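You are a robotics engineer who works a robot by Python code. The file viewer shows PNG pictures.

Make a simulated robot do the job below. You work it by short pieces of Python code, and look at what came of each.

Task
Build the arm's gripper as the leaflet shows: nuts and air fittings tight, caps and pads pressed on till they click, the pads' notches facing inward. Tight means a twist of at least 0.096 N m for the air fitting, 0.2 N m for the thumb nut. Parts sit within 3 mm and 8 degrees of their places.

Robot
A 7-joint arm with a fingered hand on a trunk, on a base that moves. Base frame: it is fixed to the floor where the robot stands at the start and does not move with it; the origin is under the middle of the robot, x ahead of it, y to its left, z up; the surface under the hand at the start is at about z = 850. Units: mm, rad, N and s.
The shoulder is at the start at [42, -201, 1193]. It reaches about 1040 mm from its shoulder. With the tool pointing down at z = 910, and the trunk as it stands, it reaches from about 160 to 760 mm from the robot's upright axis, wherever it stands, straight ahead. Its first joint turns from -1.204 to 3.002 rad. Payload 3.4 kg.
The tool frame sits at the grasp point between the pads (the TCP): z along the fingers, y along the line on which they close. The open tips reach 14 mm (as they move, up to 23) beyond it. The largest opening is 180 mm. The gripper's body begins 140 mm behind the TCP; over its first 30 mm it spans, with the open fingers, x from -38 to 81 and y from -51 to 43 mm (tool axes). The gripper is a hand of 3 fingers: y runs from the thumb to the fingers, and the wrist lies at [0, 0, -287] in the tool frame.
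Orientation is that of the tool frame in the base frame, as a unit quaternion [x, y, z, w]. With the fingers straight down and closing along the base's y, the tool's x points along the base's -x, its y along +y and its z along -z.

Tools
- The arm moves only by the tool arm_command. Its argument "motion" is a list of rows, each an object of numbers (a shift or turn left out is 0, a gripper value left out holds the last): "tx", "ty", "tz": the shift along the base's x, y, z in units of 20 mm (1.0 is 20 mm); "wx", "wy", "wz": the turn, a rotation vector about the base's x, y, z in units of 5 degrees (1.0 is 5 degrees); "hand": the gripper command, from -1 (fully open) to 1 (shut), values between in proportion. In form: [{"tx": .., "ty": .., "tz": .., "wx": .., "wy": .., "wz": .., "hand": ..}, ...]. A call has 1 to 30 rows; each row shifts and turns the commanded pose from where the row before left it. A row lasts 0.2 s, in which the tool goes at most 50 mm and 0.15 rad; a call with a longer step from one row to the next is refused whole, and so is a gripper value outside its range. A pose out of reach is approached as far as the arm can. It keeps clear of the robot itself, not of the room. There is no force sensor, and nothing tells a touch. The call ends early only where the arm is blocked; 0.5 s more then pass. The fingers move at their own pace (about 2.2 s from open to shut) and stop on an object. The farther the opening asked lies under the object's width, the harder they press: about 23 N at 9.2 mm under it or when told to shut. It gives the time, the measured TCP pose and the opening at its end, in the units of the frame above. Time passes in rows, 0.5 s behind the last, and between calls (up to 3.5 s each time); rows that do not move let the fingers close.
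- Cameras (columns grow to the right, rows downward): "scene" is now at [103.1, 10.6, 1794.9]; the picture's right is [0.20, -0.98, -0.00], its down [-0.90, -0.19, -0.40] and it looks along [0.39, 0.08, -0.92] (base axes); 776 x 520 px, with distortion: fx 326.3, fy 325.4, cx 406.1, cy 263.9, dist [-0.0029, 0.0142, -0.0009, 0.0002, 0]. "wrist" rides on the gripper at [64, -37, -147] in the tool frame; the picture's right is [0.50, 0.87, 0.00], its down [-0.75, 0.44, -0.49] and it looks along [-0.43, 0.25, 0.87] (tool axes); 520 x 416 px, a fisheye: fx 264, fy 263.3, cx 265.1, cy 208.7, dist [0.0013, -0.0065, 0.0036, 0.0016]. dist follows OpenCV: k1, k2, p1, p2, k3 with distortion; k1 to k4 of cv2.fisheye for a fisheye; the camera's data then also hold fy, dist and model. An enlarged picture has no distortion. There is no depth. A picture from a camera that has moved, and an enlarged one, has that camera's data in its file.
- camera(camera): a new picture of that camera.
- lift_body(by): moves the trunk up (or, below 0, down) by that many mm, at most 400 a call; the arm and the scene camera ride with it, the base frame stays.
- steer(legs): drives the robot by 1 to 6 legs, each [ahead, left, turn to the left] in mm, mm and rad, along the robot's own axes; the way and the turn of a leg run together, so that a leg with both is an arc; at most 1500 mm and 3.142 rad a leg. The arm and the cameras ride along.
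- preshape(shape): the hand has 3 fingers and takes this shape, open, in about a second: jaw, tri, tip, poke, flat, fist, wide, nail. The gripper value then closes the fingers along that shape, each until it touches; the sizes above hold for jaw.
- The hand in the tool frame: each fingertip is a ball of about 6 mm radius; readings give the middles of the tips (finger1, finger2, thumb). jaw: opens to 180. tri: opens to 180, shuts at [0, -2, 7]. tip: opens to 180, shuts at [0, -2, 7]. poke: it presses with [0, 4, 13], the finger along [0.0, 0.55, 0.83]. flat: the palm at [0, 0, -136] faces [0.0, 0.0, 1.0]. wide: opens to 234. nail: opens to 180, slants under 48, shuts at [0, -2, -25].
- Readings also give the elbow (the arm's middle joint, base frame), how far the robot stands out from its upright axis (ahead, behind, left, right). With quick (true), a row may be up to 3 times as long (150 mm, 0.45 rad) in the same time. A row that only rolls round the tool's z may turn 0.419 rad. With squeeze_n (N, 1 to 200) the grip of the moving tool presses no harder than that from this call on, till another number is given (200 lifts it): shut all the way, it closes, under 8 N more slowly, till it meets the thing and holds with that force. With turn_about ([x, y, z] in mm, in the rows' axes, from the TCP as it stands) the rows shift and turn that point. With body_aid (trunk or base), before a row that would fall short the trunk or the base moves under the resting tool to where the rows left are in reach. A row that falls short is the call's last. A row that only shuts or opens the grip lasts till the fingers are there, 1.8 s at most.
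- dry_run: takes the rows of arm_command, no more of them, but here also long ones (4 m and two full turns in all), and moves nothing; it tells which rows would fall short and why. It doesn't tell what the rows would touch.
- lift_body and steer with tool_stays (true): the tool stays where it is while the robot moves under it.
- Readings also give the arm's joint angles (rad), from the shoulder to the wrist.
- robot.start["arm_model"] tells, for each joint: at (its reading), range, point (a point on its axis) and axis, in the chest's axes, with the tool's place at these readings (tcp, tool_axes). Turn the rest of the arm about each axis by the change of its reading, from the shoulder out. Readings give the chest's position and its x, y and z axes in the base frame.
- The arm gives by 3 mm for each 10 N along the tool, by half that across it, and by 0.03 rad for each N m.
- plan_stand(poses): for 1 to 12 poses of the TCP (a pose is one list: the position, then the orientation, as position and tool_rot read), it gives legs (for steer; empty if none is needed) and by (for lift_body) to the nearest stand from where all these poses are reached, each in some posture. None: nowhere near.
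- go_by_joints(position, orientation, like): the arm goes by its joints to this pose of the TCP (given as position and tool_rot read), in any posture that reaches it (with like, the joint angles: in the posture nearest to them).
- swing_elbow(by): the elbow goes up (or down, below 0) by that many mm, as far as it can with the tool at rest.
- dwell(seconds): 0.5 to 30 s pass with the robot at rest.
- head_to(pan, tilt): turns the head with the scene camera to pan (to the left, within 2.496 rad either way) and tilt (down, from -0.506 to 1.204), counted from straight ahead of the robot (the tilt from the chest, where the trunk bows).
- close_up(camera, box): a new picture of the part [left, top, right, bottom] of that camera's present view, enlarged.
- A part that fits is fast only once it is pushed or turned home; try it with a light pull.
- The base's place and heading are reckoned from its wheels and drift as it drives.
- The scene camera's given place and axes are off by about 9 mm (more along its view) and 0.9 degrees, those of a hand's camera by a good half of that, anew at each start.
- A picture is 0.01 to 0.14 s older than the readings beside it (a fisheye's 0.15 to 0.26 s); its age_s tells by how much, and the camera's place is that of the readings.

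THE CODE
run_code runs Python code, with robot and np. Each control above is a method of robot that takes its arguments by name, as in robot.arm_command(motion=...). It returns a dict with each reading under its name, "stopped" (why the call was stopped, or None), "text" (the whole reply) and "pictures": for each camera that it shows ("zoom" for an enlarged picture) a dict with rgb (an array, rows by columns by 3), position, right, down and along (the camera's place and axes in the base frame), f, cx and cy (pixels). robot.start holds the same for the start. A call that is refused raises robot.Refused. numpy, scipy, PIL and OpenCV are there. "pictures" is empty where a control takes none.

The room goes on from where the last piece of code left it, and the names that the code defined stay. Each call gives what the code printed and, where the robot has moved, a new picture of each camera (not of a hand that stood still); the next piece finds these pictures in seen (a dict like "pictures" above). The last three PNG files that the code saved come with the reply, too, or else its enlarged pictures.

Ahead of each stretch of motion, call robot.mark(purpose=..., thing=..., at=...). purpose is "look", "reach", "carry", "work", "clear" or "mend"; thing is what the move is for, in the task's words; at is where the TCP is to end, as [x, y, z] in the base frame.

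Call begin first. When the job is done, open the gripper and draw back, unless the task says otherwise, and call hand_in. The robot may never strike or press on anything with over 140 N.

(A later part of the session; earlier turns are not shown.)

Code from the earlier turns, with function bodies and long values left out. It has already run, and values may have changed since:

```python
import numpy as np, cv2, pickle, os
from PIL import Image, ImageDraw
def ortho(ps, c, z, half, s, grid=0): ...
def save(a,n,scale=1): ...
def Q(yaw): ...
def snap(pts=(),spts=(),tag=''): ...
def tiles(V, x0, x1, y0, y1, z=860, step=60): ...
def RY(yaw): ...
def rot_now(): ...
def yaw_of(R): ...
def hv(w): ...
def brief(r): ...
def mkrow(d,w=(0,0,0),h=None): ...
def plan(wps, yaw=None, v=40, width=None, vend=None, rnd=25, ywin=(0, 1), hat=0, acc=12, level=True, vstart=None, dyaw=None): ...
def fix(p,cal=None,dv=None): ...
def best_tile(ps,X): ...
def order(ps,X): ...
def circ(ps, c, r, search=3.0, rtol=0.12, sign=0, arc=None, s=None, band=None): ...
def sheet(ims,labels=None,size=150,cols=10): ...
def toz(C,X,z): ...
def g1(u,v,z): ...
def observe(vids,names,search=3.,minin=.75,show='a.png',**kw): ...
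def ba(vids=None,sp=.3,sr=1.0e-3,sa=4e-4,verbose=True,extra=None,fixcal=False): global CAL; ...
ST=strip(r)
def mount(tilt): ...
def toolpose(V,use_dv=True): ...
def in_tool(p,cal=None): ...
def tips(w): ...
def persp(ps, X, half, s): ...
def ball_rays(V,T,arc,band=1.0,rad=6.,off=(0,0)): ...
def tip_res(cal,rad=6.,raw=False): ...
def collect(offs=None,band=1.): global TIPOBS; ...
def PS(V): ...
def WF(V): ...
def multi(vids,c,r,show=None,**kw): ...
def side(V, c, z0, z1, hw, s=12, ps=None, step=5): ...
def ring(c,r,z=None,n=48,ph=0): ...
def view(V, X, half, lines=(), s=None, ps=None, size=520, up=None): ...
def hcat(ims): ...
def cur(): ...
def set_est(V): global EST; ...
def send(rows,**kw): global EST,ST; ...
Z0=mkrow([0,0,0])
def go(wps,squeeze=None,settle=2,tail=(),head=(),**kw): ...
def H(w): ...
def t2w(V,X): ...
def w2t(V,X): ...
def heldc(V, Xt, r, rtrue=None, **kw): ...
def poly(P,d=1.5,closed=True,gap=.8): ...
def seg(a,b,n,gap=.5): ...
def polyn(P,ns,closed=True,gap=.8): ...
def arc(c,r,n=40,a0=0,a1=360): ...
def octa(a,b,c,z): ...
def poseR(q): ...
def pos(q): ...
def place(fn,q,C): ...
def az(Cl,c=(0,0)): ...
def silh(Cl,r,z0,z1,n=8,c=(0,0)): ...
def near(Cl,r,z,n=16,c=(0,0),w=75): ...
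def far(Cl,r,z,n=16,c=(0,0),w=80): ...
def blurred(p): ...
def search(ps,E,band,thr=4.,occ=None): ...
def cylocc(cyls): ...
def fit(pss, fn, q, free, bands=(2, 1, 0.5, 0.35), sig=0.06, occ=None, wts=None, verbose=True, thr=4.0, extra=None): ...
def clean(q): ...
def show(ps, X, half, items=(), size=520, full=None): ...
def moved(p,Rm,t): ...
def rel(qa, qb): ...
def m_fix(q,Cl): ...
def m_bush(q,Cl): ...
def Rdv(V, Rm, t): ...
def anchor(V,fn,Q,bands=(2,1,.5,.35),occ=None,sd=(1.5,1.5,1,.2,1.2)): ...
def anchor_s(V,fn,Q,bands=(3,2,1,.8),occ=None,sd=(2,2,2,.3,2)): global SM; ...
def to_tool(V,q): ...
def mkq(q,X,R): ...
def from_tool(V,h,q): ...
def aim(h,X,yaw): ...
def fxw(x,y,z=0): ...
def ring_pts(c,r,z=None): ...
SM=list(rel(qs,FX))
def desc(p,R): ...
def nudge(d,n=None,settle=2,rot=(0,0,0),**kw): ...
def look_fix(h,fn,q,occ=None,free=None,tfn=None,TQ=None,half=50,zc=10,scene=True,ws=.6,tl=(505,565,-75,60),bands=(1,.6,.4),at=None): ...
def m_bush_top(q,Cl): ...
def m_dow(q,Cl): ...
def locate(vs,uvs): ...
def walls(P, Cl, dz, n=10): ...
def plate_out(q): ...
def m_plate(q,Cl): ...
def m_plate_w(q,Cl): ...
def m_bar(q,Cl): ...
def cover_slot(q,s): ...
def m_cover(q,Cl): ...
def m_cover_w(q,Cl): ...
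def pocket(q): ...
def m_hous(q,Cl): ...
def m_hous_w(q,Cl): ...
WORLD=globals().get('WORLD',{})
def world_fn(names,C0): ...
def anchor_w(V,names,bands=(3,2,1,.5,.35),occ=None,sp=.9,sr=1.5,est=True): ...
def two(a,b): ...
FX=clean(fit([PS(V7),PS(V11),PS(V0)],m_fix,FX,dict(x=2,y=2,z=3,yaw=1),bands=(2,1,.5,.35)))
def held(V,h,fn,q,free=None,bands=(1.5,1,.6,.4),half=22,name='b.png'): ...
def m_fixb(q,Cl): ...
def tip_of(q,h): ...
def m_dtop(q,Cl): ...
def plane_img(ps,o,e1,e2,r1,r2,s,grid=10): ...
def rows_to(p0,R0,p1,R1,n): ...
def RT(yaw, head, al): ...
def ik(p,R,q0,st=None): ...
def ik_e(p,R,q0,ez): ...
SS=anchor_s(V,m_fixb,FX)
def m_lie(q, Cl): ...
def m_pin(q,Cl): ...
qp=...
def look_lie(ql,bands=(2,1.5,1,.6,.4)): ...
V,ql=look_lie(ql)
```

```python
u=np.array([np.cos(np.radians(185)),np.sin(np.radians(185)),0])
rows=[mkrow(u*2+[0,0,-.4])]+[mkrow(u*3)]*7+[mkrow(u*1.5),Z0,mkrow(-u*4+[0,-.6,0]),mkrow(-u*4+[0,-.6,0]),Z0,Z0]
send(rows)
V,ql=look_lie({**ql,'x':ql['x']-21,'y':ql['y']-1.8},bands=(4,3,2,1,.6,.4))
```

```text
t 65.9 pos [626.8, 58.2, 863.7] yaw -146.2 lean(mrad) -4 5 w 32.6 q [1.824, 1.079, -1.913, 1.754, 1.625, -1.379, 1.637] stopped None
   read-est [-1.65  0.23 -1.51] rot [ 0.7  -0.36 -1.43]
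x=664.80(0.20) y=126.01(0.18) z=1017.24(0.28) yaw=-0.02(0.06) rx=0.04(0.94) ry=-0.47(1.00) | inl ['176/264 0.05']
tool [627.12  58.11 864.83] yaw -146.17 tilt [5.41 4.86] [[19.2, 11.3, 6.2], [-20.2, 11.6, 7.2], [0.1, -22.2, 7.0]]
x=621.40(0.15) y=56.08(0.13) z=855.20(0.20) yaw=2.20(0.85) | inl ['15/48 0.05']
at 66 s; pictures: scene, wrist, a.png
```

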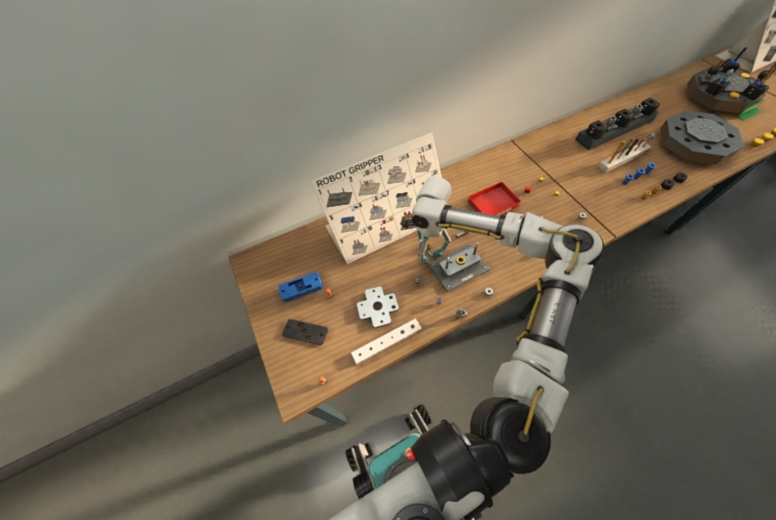

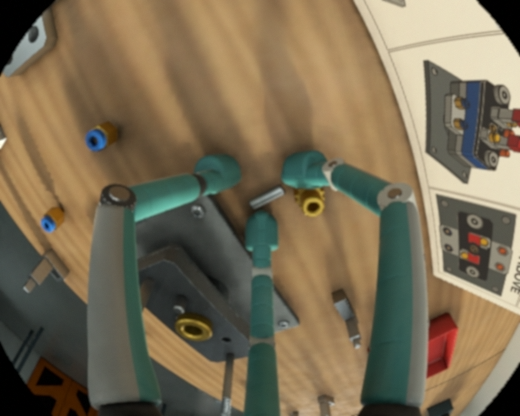

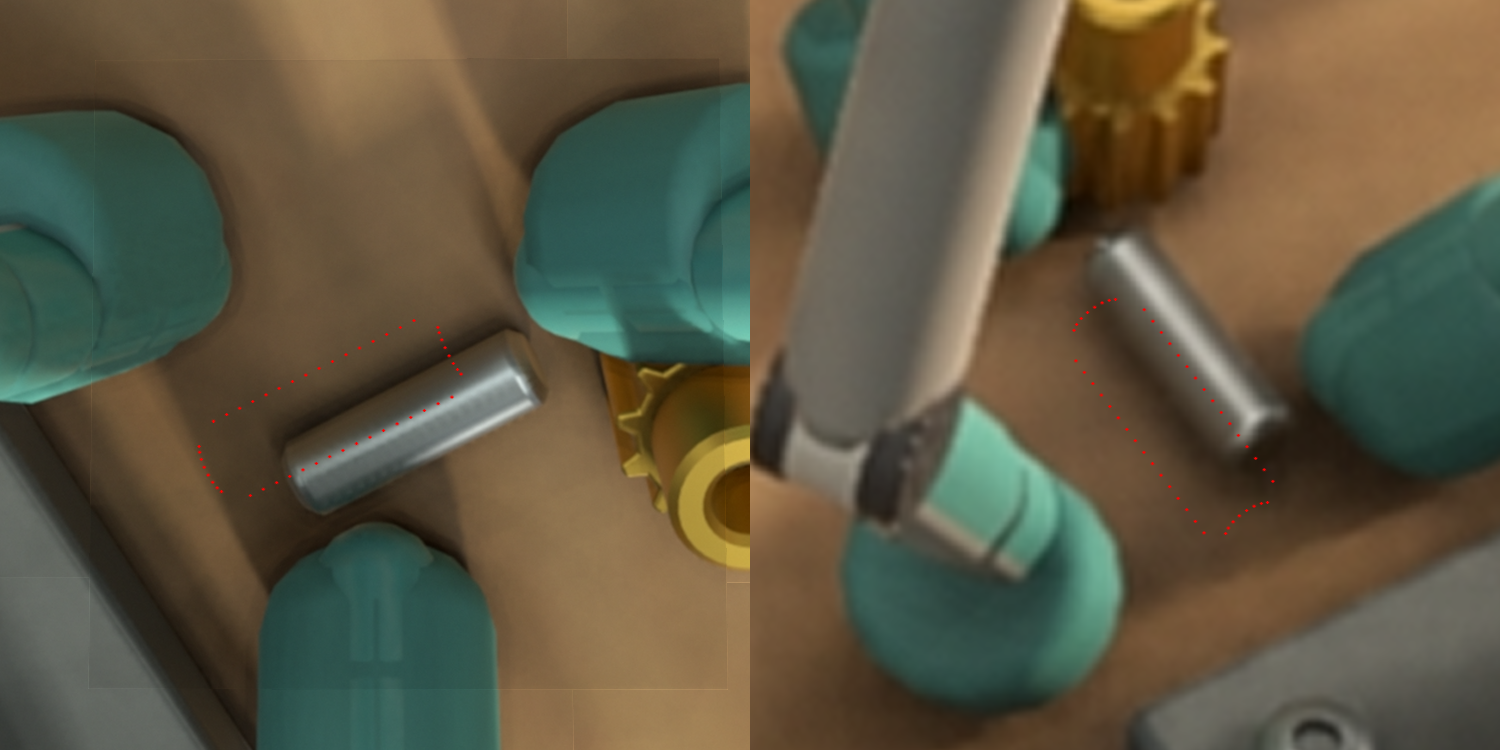

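```python
V,ql=look_lie({**ql,'x':627.8,'y':51.5,'yaw':2},bands=(3,2,1,.6,.4))
q=fit([PS(V)],m_pin,qp,dict(x=2,y=2,z=.2),bands=(2,1,.6,.4))
```

```text
x=664.79(0.20) y=126.01(0.18) z=1017.23(0.28) yaw=-0.02(0.06) rx=0.03(0.94) ry=-0.46(1.00) | inl ['176/264 0.05']
tool [627.12  58.12 864.83] yaw -146.17 tilt [5.43 4.86] [[19.2, 11.3, 6.2], [-20.2, 11.6, 7.2], [0.1, -22.2, 7.0]]
x=628.35(0.08) y=51.15(0.10) z=855.19(0.19) yaw=3.21(0.35) | inl ['36/48 0.05']
x=654.92(0.03) y=42.82(0.12) z=879.01(0.19) | inl ['70/80 0.03']
at 66 s; pictures: a.png
```

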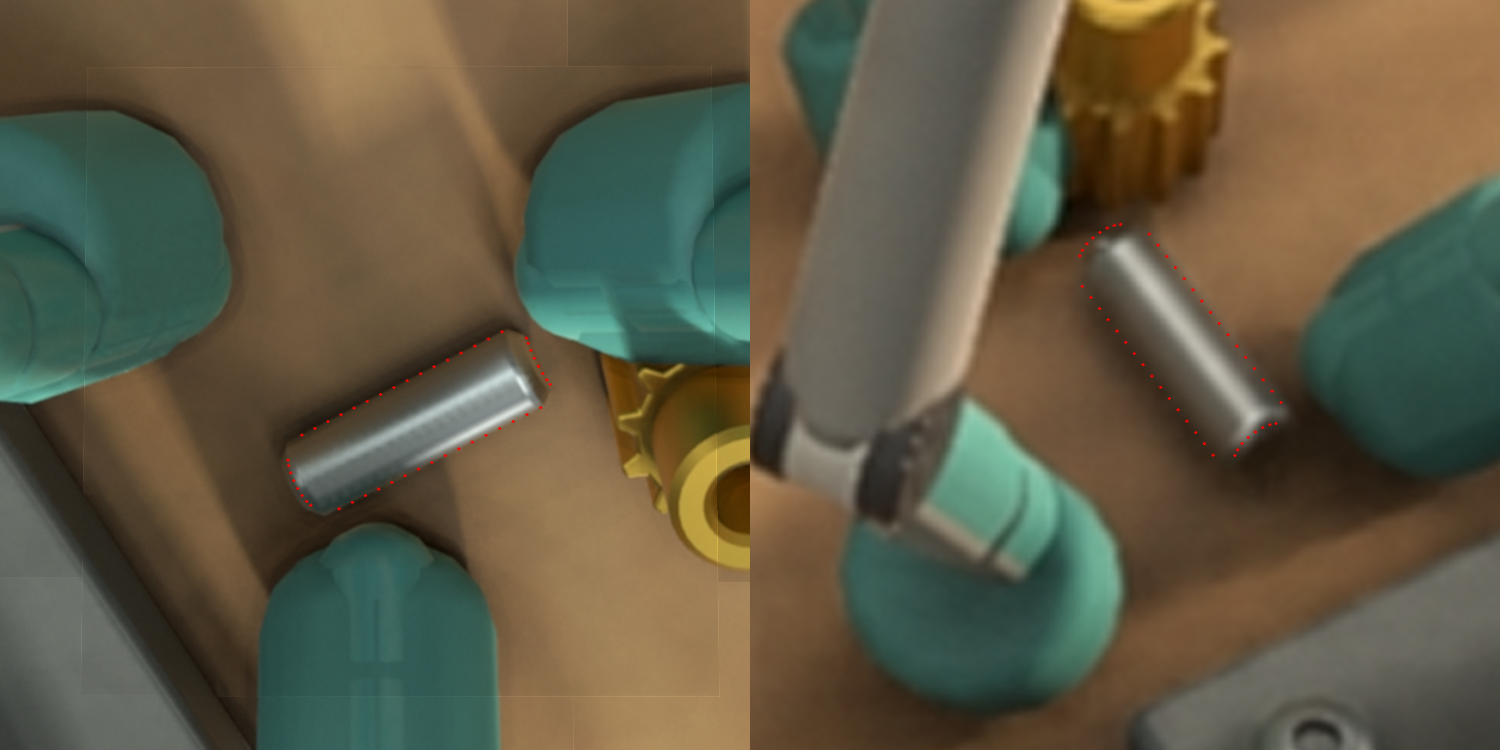

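```python
d=np.array([637.5,59.3,864.8])-EST[0]
rows=[mkrow(d/3)]*3+[Z0]+[mkrow([0,0,0.001],h=hv(w)) for w in (28.8,25.6,22.4,19.2,16,12.8)]+[Z0]*3
send(rows)
V,ql=look_lie({**ql,'x':629,'y':58,'yaw':3},bands=(3,2,1,.6,.4))
```

```text
t 69.6 pos [638.0, 61.5, 865.0] yaw -146.2 lean(mrad) -4 5 w 11.8 q [1.815, 1.051, -1.906, 1.716, 1.632, -1.379, 1.625] stopped None
   read-est [0.5  2.2  0.19] rot [-0.27 -1.2  -0.08]
x=674.95(0.21) y=127.29(0.24) z=1017.56(0.28) yaw=-0.04(0.06) rx=-1.09(0.93) ry=0.07(1.00) | inl ['166/264 0.05']
tool [638.24  59.68 864.95] yaw -146.13 tilt [4.5  4.72] [[11.5, 6.7, 6.4], [-9.8, 6.0, 6.9], [0.2, -12.2, 6.7]]
x=627.94(0.13) y=57.62(0.13) z=855.20(0.20) yaw=0.04(0.60) | inl ['15/48 0.09']
at 70 s; pictures: scene, wrist, a.png
```

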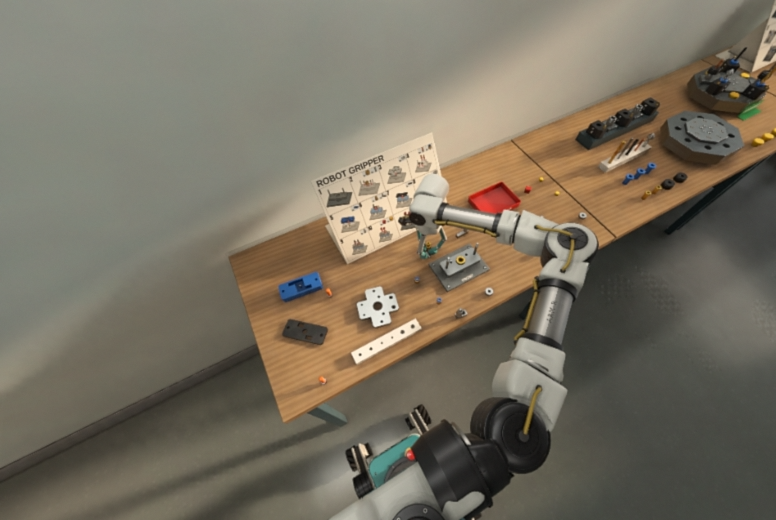

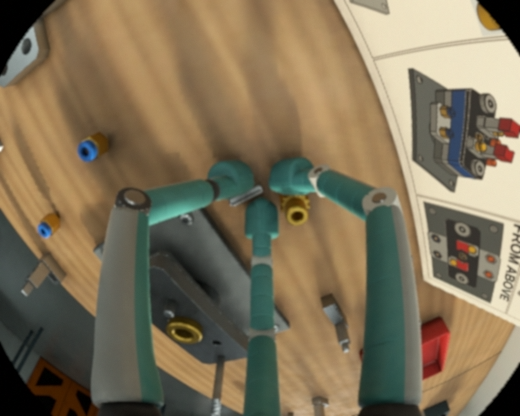

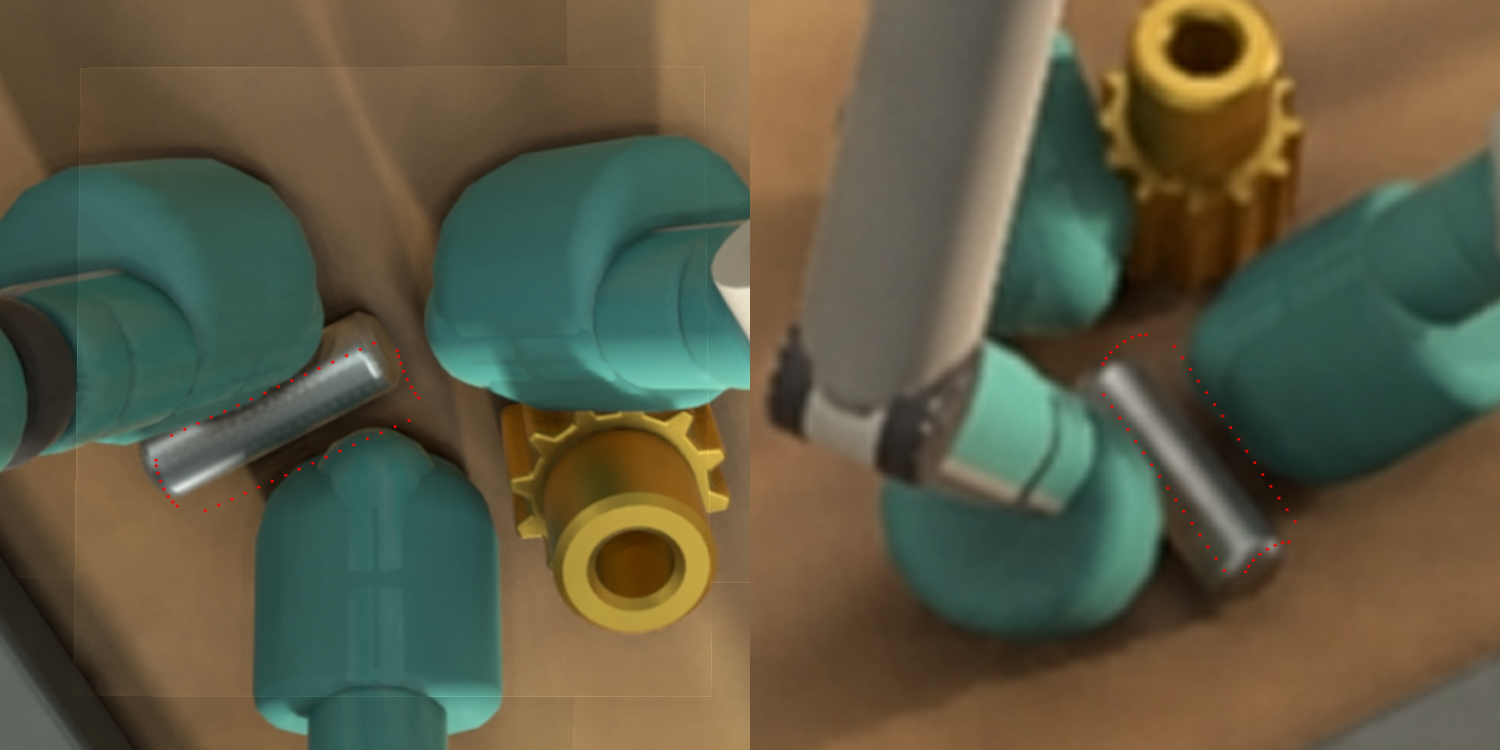

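```python
ql=fit([PS(V)],m_lie,{**clean(ql),'x':627.6,'y':60.3,'yaw':2},dict(x=3,y=3,z=.2,yaw=8),bands=(1.5,1,.6,.4))
u=poseR(ql)[:,0]; tg=pos(ql)+u*(13-4.0); tg[2]=864.1; d=tg-EST[0]; print(d)
send([mkrow(d/2)]*2+[Z0,H(6)],squeeze_n=3); print(ST['fingertips'])
V,ql=look_lie(ql,bands=(2,1,.6,.4)); print(to_tool(V,ql))
```

```text
x=627.18(0.09) y=60.54(0.11) z=855.17(0.20) yaw=3.20(0.59) | inl ['29/48 0.06']
[-2.07  1.36 -0.85]
t 70.7 pos [637.0, 62.2, 864.1] yaw -146.2 lean(mrad) -4 5 w 11.9 q [1.813, 1.054, -1.906, 1.724, 1.628, -1.377, 1.632] stopped None
   read-est [0.83 1.15 0.  ] rot [ 0.65 -1.06 -0.83]
[[7.7, 4.3, 6.2], [-7.8, 5.8, 6.1], [-0.3, -9.9, 6.8]]
x=671.80(0.22) y=129.77(0.24) z=1017.99(0.29) yaw=0.03(0.06) rx=-0.06(0.95) ry=-0.73(1.02) | inl ['168/264 0.06']
tool [636.64  61.15 864.5 ] yaw -146.09 tilt [4.2  3.19] [[7.7, 4.3, 6.2], [-7.8, 5.8, 6.1], [-0.3, -9.9, 6.8]]
x=627.17(0.09) y=60.77(0.11) z=855.17(0.20) yaw=3.25(0.51) | inl ['29/48 0.07']
(array([-8.07, -4.92,  9.36]), array([[ 0.86,  0.51, -0.  ],
       [ 0.51, -0.86, -0.01],
       [-0.  ,  0.  , -1.  ]]))
at 71 s; pictures: scene, wrist, a.png
```

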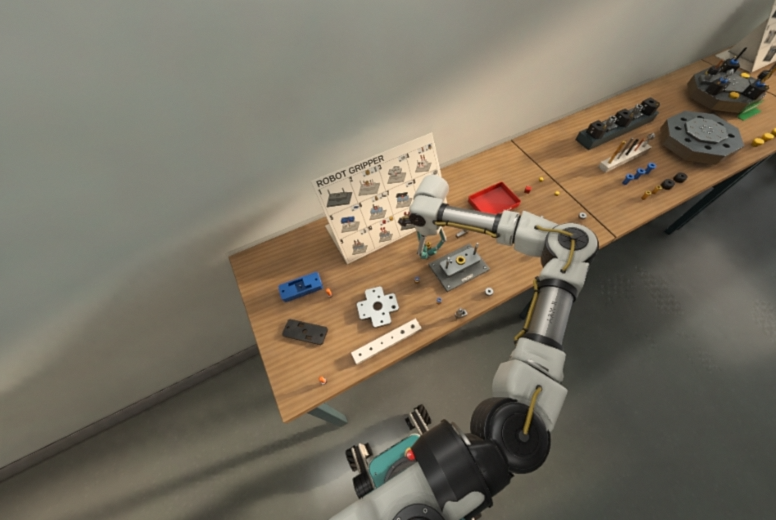

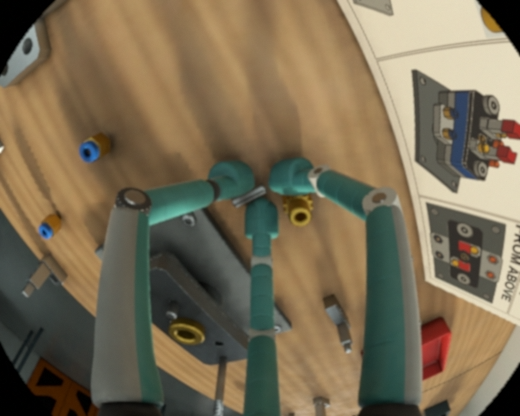

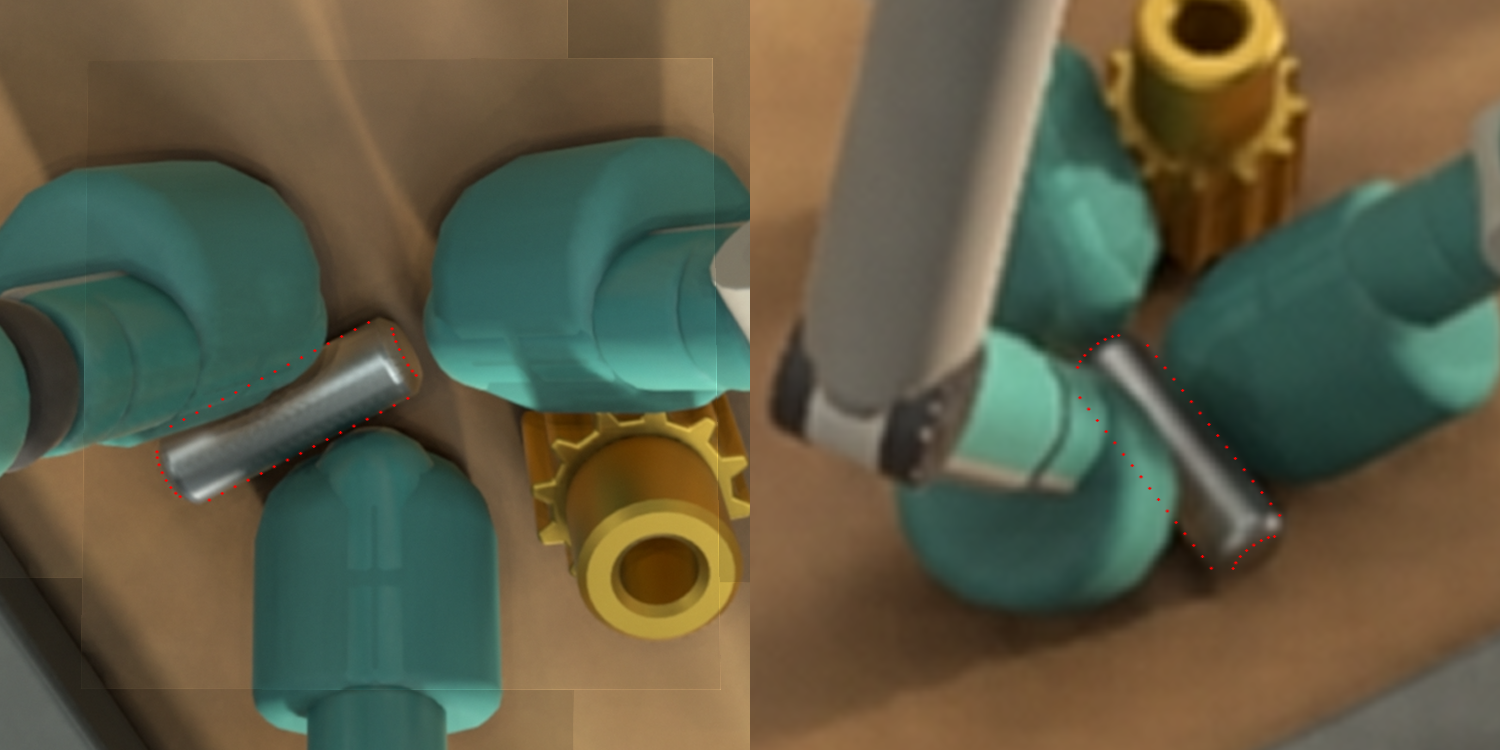

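```python
send([Z0]*3); print(ST['fingertips'])
V,ql=look_lie(ql,bands=(2,1,.6,.4)); print(to_tool(V,ql))
```

```text
t 71.4 pos [637.0, 62.2, 864.2] yaw -146.2 lean(mrad) -4 5 w 11.9 q [1.813, 1.054, -1.906, 1.723, 1.63, -1.377, 1.632] stopped None
   read-est [ 0.36  1.05 -0.3 ] rot [ 0.95  0.48 -1.48]
[[8.3, 3.8, 5.2], [-7.8, 5.8, 6.1], [-0.3, -9.9, 6.8]]
x=671.78(0.22) y=129.67(0.27) z=1018.35(0.31) yaw=0.02(0.06) rx=-0.31(0.97) ry=-0.76(1.05) | inl ['160/264 0.06']
tool [636.67  61.46 864.33] yaw -146.06 tilt [4.45 3.3 ] [[8.3, 3.8, 5.2], [-7.8, 5.8, 6.1], [-0.3, -9.9, 6.8]]
x=627.46(0.14) y=61.44(0.13) z=855.20(0.20) yaw=2.19(0.53) | inl ['13/48 0.06']
(array([-7.66, -5.07,  9.16]), array([[ 0.85,  0.53, -0.  ],
       [ 0.53, -0.85, -0.01],
       [-0.  ,  0.  , -1.  ]]))
at 71 s; pictures: scene, wrist, a.png
```

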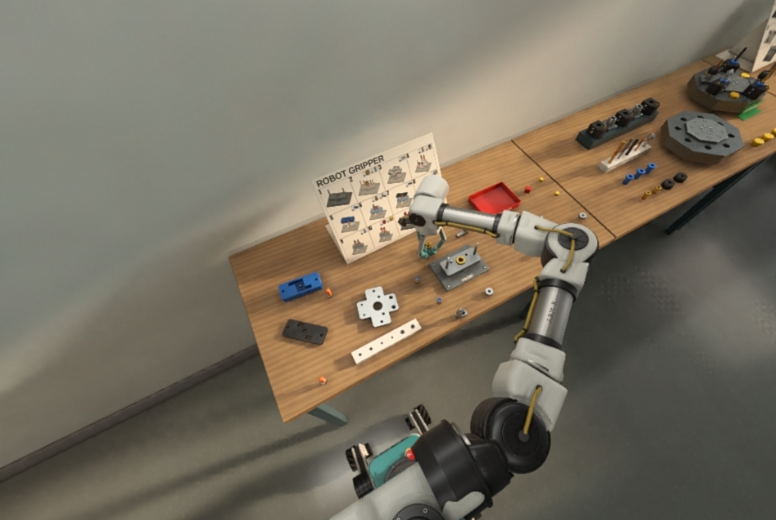

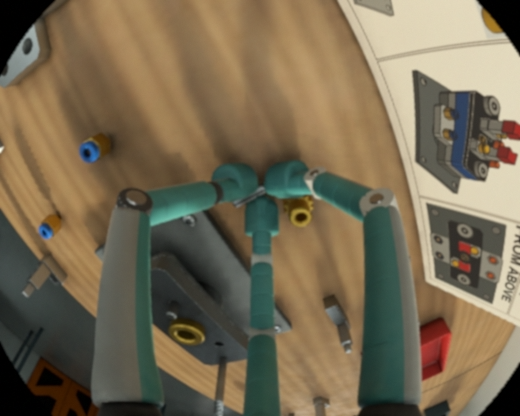

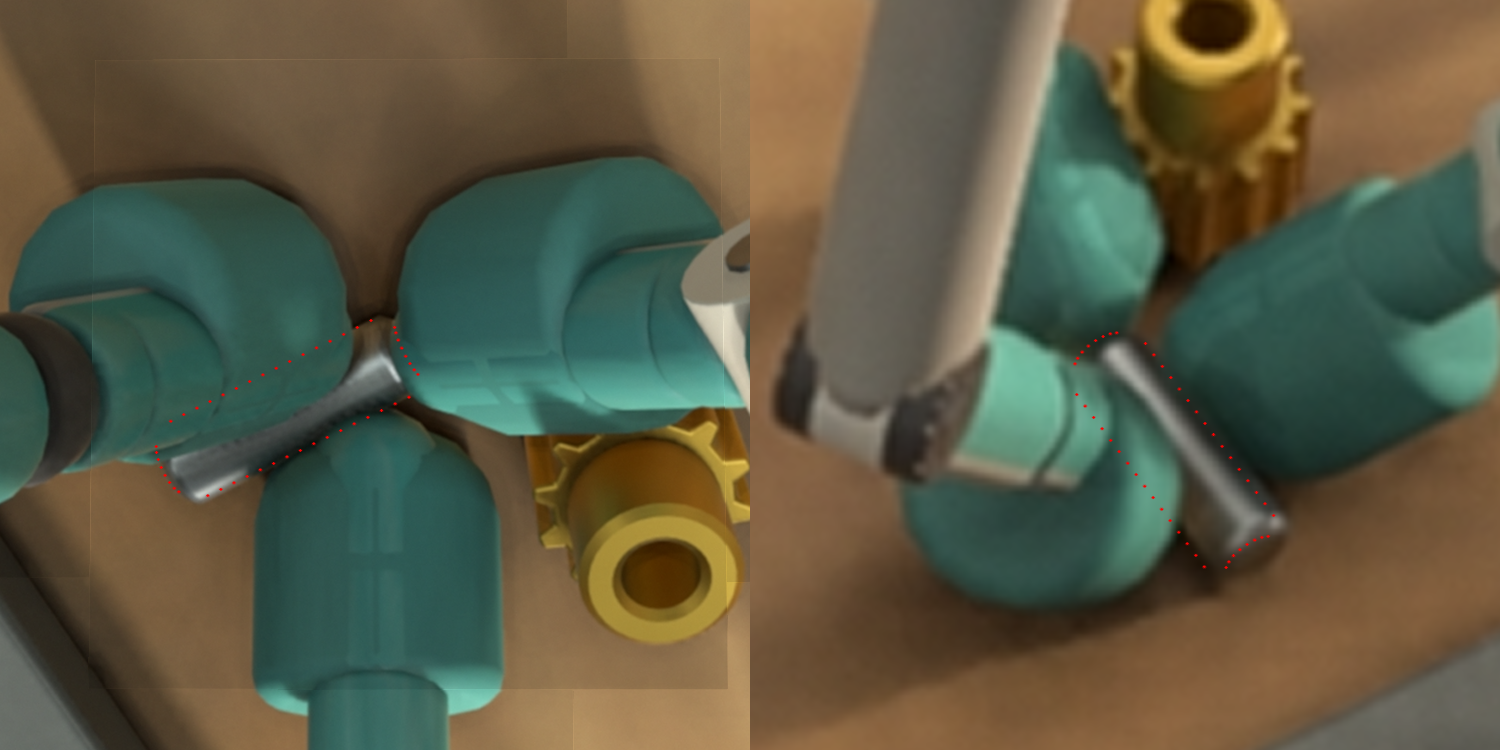

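```python
hL=to_tool(V,ql)
send([mkrow([0,0,2])]*3+[Z0]*3); print(ST['fingertips'])
V=snap(pts=[EST[0]-[0,0,8]],spts=[EST[0]]); tiles(V,505,565,-45,60,z=894,step=70)
anchor_w(V,['fix']); print('tool',desc(*toolpose(V))); SS=[moved(p,*SM) for p in V['sz']]
qq=from_tool(V,hL,ql)
save(hcat([show(ps,EST[0]-[0,0,8],28,[(m_lie,qq)],750,full=f) for ps,f in ((PS(V),WF(V)),(SS,None))]),'a.png')
```

```text
t 73.0 pos [636.0, 62.9, 871.3] yaw -146.2 lean(mrad) -4 5 w 5.2 q [1.822, 1.056, -1.901, 1.728, 1.634, -1.388, 1.632] stopped None
   read-est [-0.67  1.44  0.97] rot [ 0.7   0.36 -1.99]
[[5.9, 2.6, 7.3], [-5.5, 3.2, 5.9], [0.8, -8.8, 6.5]]
x=671.24(0.21) y=129.09(0.23) z=1020.75(0.30) yaw=-0.02(0.06) rx=0.62(0.96) ry=-0.68(1.02) | inl ['167/264 0.06']
tool [636.01  61.1  869.75] yaw -146.10 tilt [4.74 4.38]
at 73 s; pictures: scene, wrist, a.png
```

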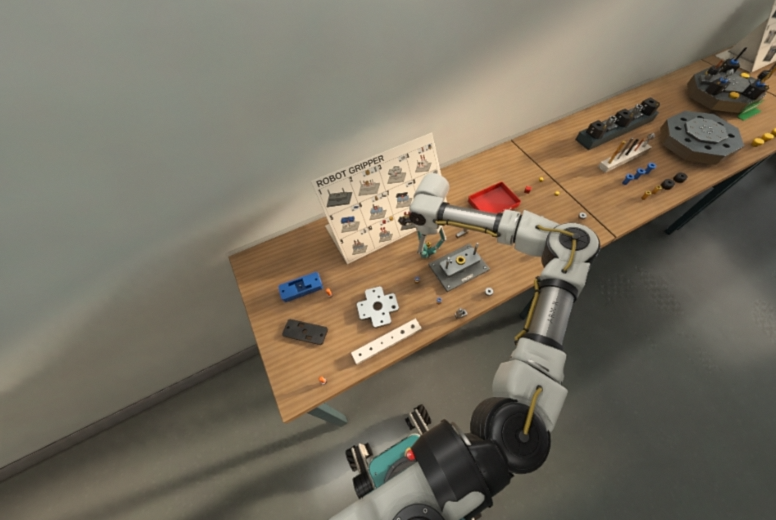

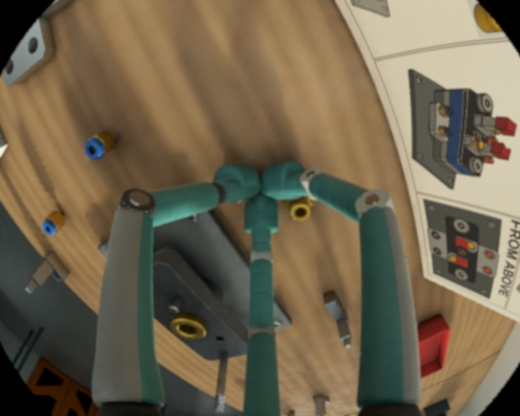

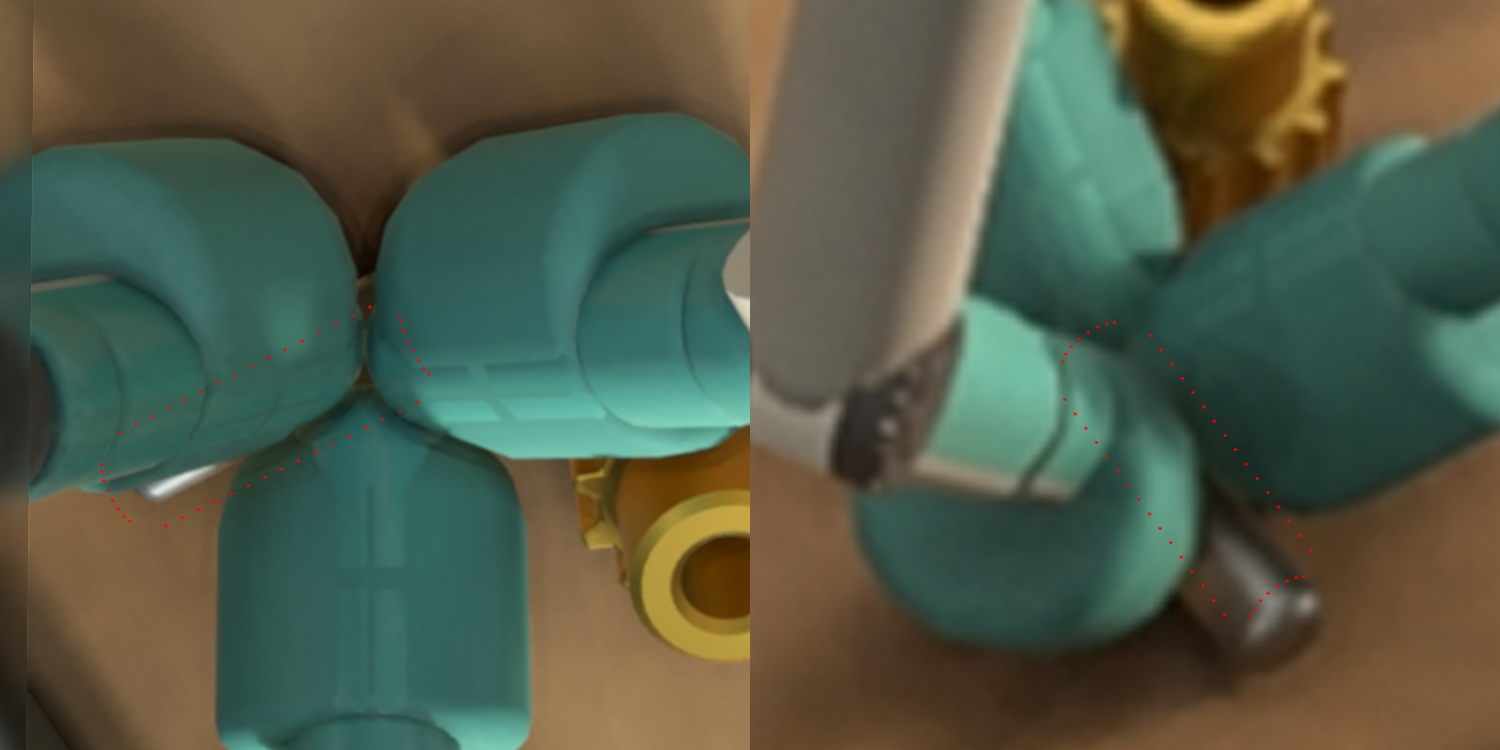

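```python
send([H(15),Z0,Z0]); print(ST['fingertips'])
V,ql=look_lie({**ql,'x':627.2,'y':60.8,'yaw':3},bands=(2,1.5,1,.6,.4))
```

```text
t 74.0 pos [636.0, 62.9, 871.2] yaw -146.2 lean(mrad) -4 5 w 15.9 q [1.82, 1.056, -1.901, 1.728, 1.634, -1.388, 1.632] stopped None
   read-est [-0.01  1.8   1.45] rot [ 0.41 -0.72 -1.22]
[[11.9, 6.1, 7.0], [-11.7, 7.2, 6.9], [-0.7, -14.3, 7.3]]
x=671.24(0.21) y=128.94(0.21) z=1020.69(0.30) yaw=-0.03(0.06) rx=0.66(0.95) ry=-0.68(1.01) | inl ['171/264 0.06']
tool [636.    61.23 869.62] yaw -146.09 tilt [4.69 4.59] [[11.9, 6.1, 7.0], [-11.7, 7.2, 6.9], [-0.7, -14.3, 7.3]]
x=627.46(0.10) y=61.11(0.10) z=855.19(0.20) yaw=3.87(0.48) | inl ['30/48 0.07']
at 74 s; pictures: scene, wrist, a.png
```

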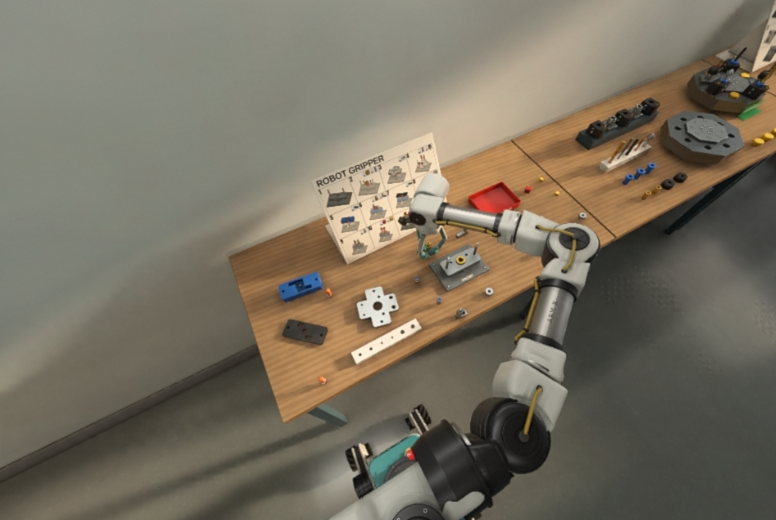

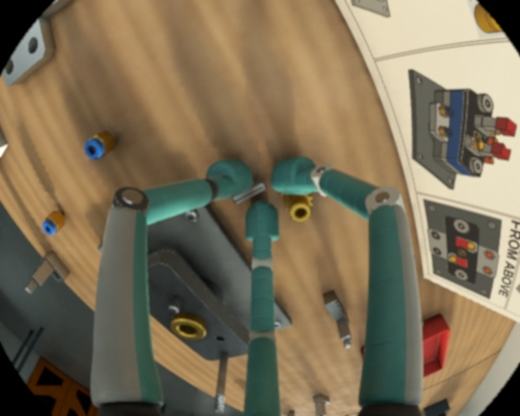

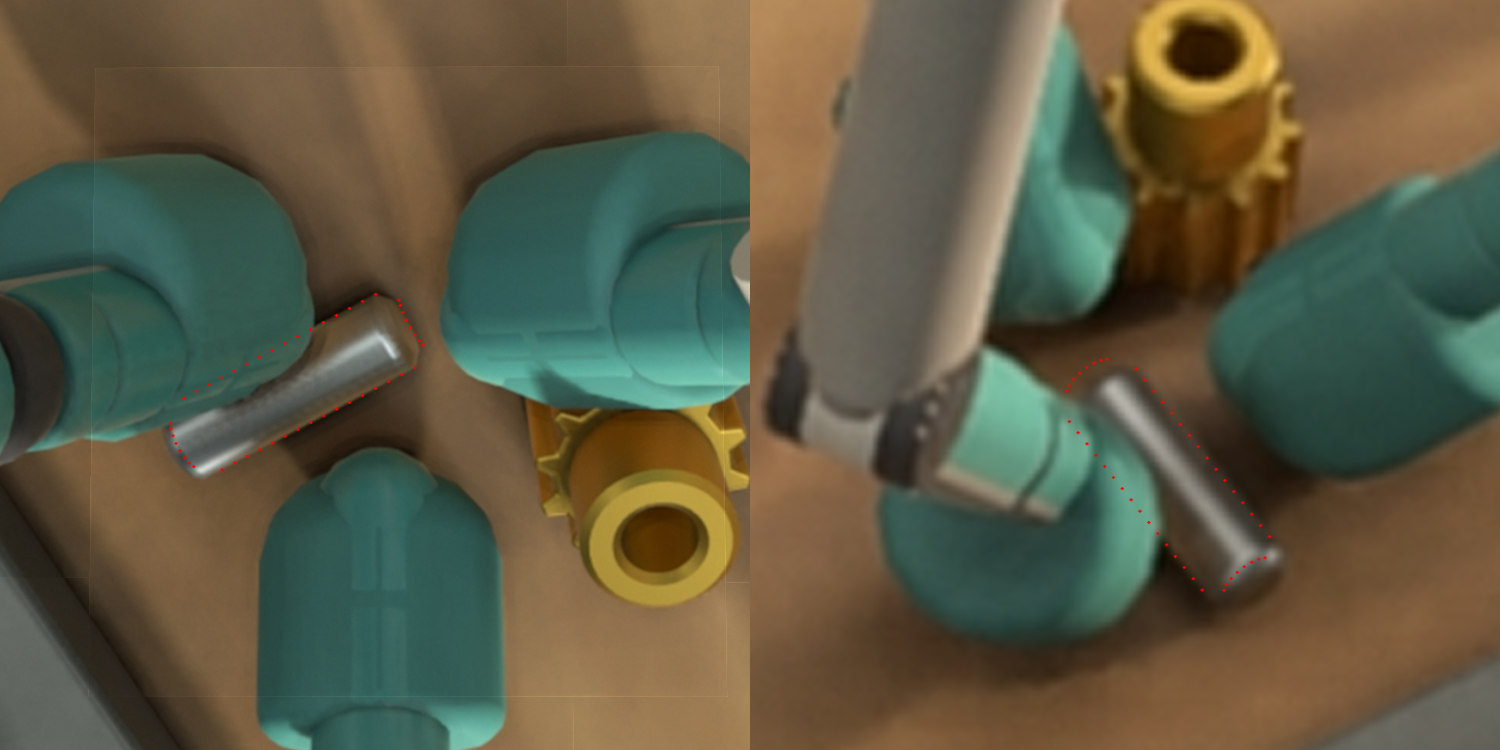

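```python
tg=np.array([640.4,62.0,864.3]); d=tg-EST[0]
send([mkrow(d/3)]*3+[Z0,H(6),Z0,Z0,Z0],squeeze_n=3); print(ST['fingertips'])
V,ql=look_lie({**ql,'x':627.2},bands=(1.5,1,.6,.4)); im1=np.array(Image.open('a.png'))
send([mkrow([0,0,-2])]*3+[Z0]*2); print(ST['fingertips'])
V,ql=look_lie(ql,bands=(1.5,1,.6,.4)); save(im1,'b.png')
```

```text
t 76.4 pos [641.1, 63.5, 865.2] yaw -146.2 lean(mrad) -4 5 w 6.5 q [1.827, 1.038, -1.925, 1.703, 1.641, -1.367, 1.625] stopped None
   read-est [0.7 1.5 0.9] rot [ 0.46 -0.92 -1.49]
[[3.9, 2.7, 5.6], [-7.8, 4.5, 7.0], [0.1, -8.8, 6.5]]
x=678.45(0.22) y=129.88(0.32) z=1017.52(0.31) yaw=0.01(0.06) rx=-0.40(0.98) ry=-0.23(1.03) | inl ['158/264 0.06']
tool [641.25  62.24 864.2 ] yaw -146.09 tilt [4.21 4.18] [[3.9, 2.7, 5.6], [-7.8, 4.5, 7.0], [0.1, -8.8, 6.5]]
x=627.28(0.15) y=61.47(0.18) z=855.20(0.20) yaw=5.75(1.27) | inl ['14/48 0.08']
t 77.6 pos [640.6, 63.7, 862.9] yaw -146.0 lean(mrad) 1 4 w 8.0 q [1.822, 1.038, -1.923, 1.7, 1.637, -1.363, 1.621] stopped None
   read-est [-0.65  1.46  4.7 ] rot [ 0.2  -4.93  1.05]
[[5.5, 3.4, 6.0], [-8.4, 5.5, 5.2], [0.1, -8.8, 6.5]]
x=676.67(0.23) y=131.30(0.28) z=1017.30(0.33) yaw=0.00(0.06) rx=0.66(1.00) ry=0.14(1.04) | inl ['160/264 0.07']
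tool [641.62  61.76 863.87] yaw -146.13 tilt [5.11 1.19] [[5.5, 3.4, 6.0], [-8.4, 5.5, 5.2], [0.1, -8.8, 6.5]]
x=627.58(0.16) y=61.92(0.12) z=855.20(0.20) yaw=7.66(0.58) | inl ['16/48 0.09']
at 78 s; pictures: scene, wrist, a.png, b.png
```

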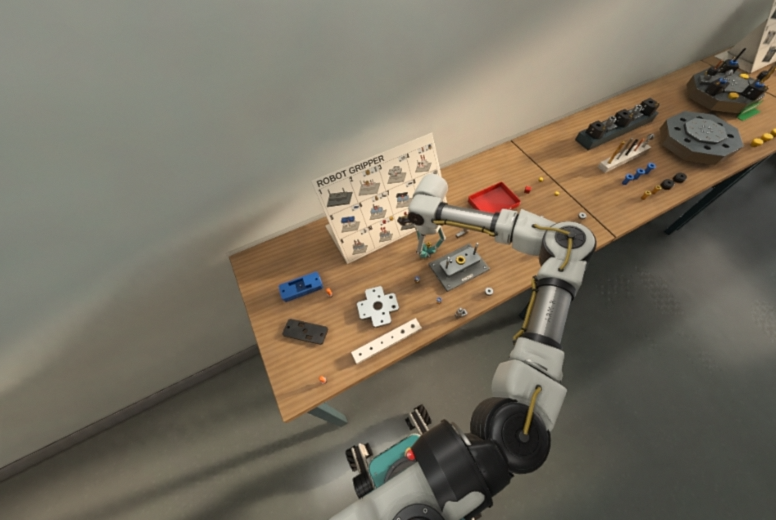

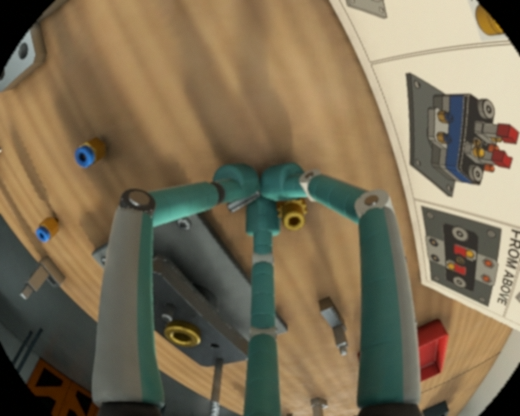

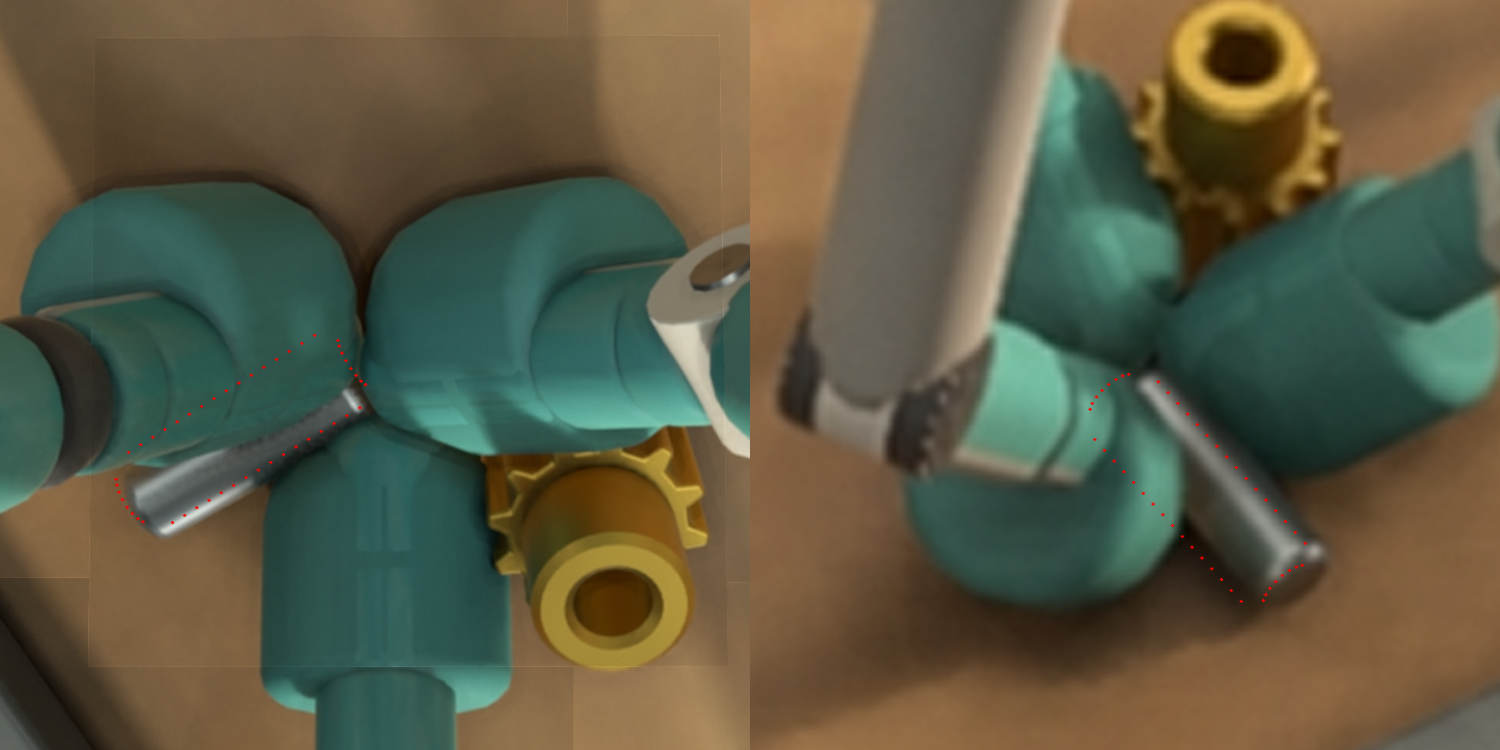

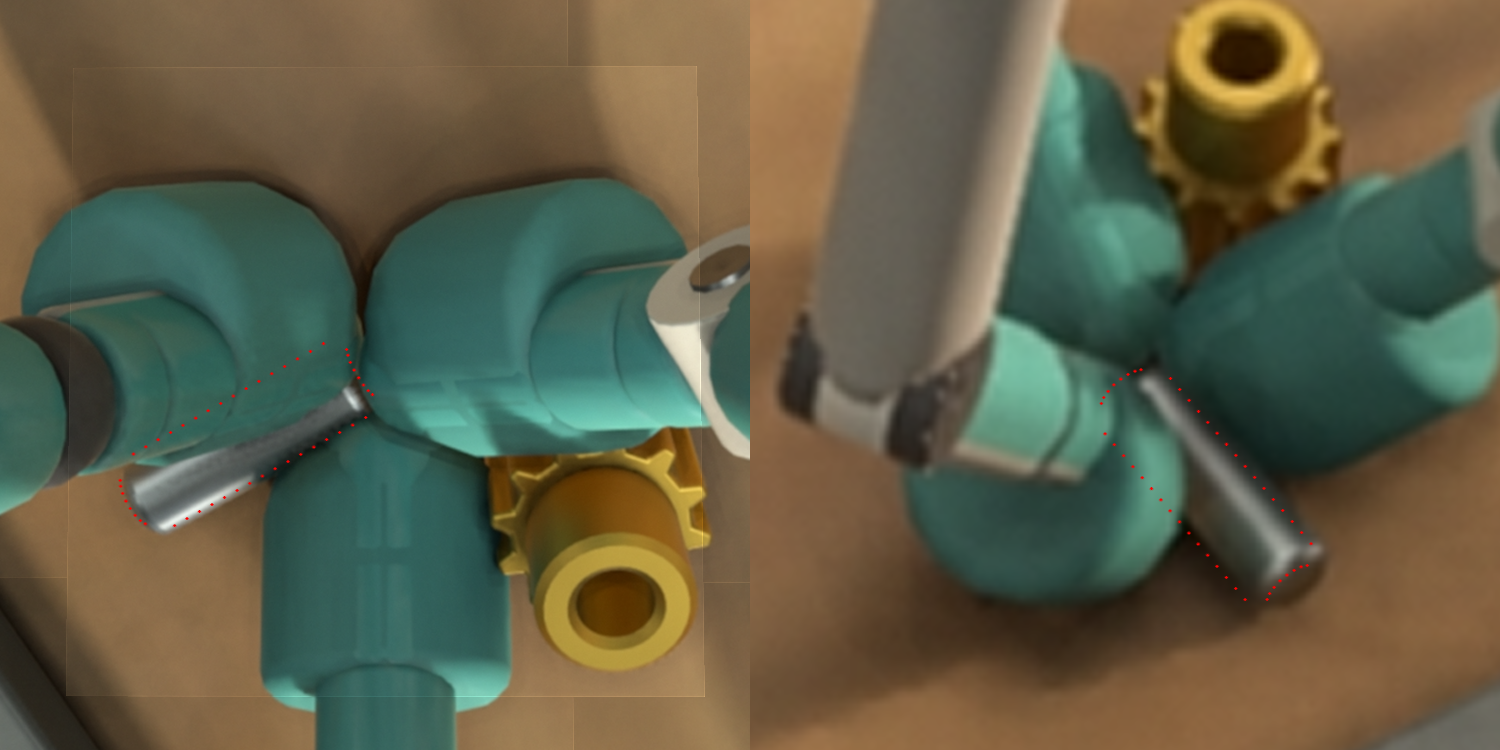

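```python
ql=clean(ql); ql.update(x=627.4,y=61.0,yaw=4); hL=to_tool(V,ql); EST[0][2]-=5.7
send([mkrow([0,0,3])]*4+[Z0]*2); print(ST['fingertips'])
V=snap(pts=[EST[0]-[0,0,8]],spts=[EST[0]]); tiles(V,505,565,-45,60,z=894,step=70)
anchor_w(V,['fix']); print('tool',desc(*toolpose(V))); SS=[moved(p,*SM) for p in V['sz']]
qq=from_tool(V,hL,ql)
save(hcat([show(ps,EST[0]-[0,0,8],28,[(m_lie,qq)],750,full=f) for ps,f in ((PS(V),WF(V)),(SS,None))]),'a.png')
```

```text
t 79.3 pos [641.9, 63.3, 870.6] yaw -146.2 lean(mrad) -4 7 w 5.3 q [1.833, 1.042, -1.915, 1.709, 1.644, -1.381, 1.625] stopped None
   read-est [0.28 1.54 0.43] rot [ 1.96  3.06 -0.79]
[[8.0, 5.4, 7.8], [-8.2, 3.5, 8.2], [0.1, -8.8, 6.5]]
x=677.23(0.23) y=129.66(0.26) z=1023.20(0.32) yaw=0.03(0.06) rx=0.20(0.97) ry=-0.64(1.03) | inl ['166/264 0.06']
tool [641.07  61.75 870.28] yaw -146.07 tilt [4.9  4.26]
at 79 s; pictures: scene, wrist, a.png
```

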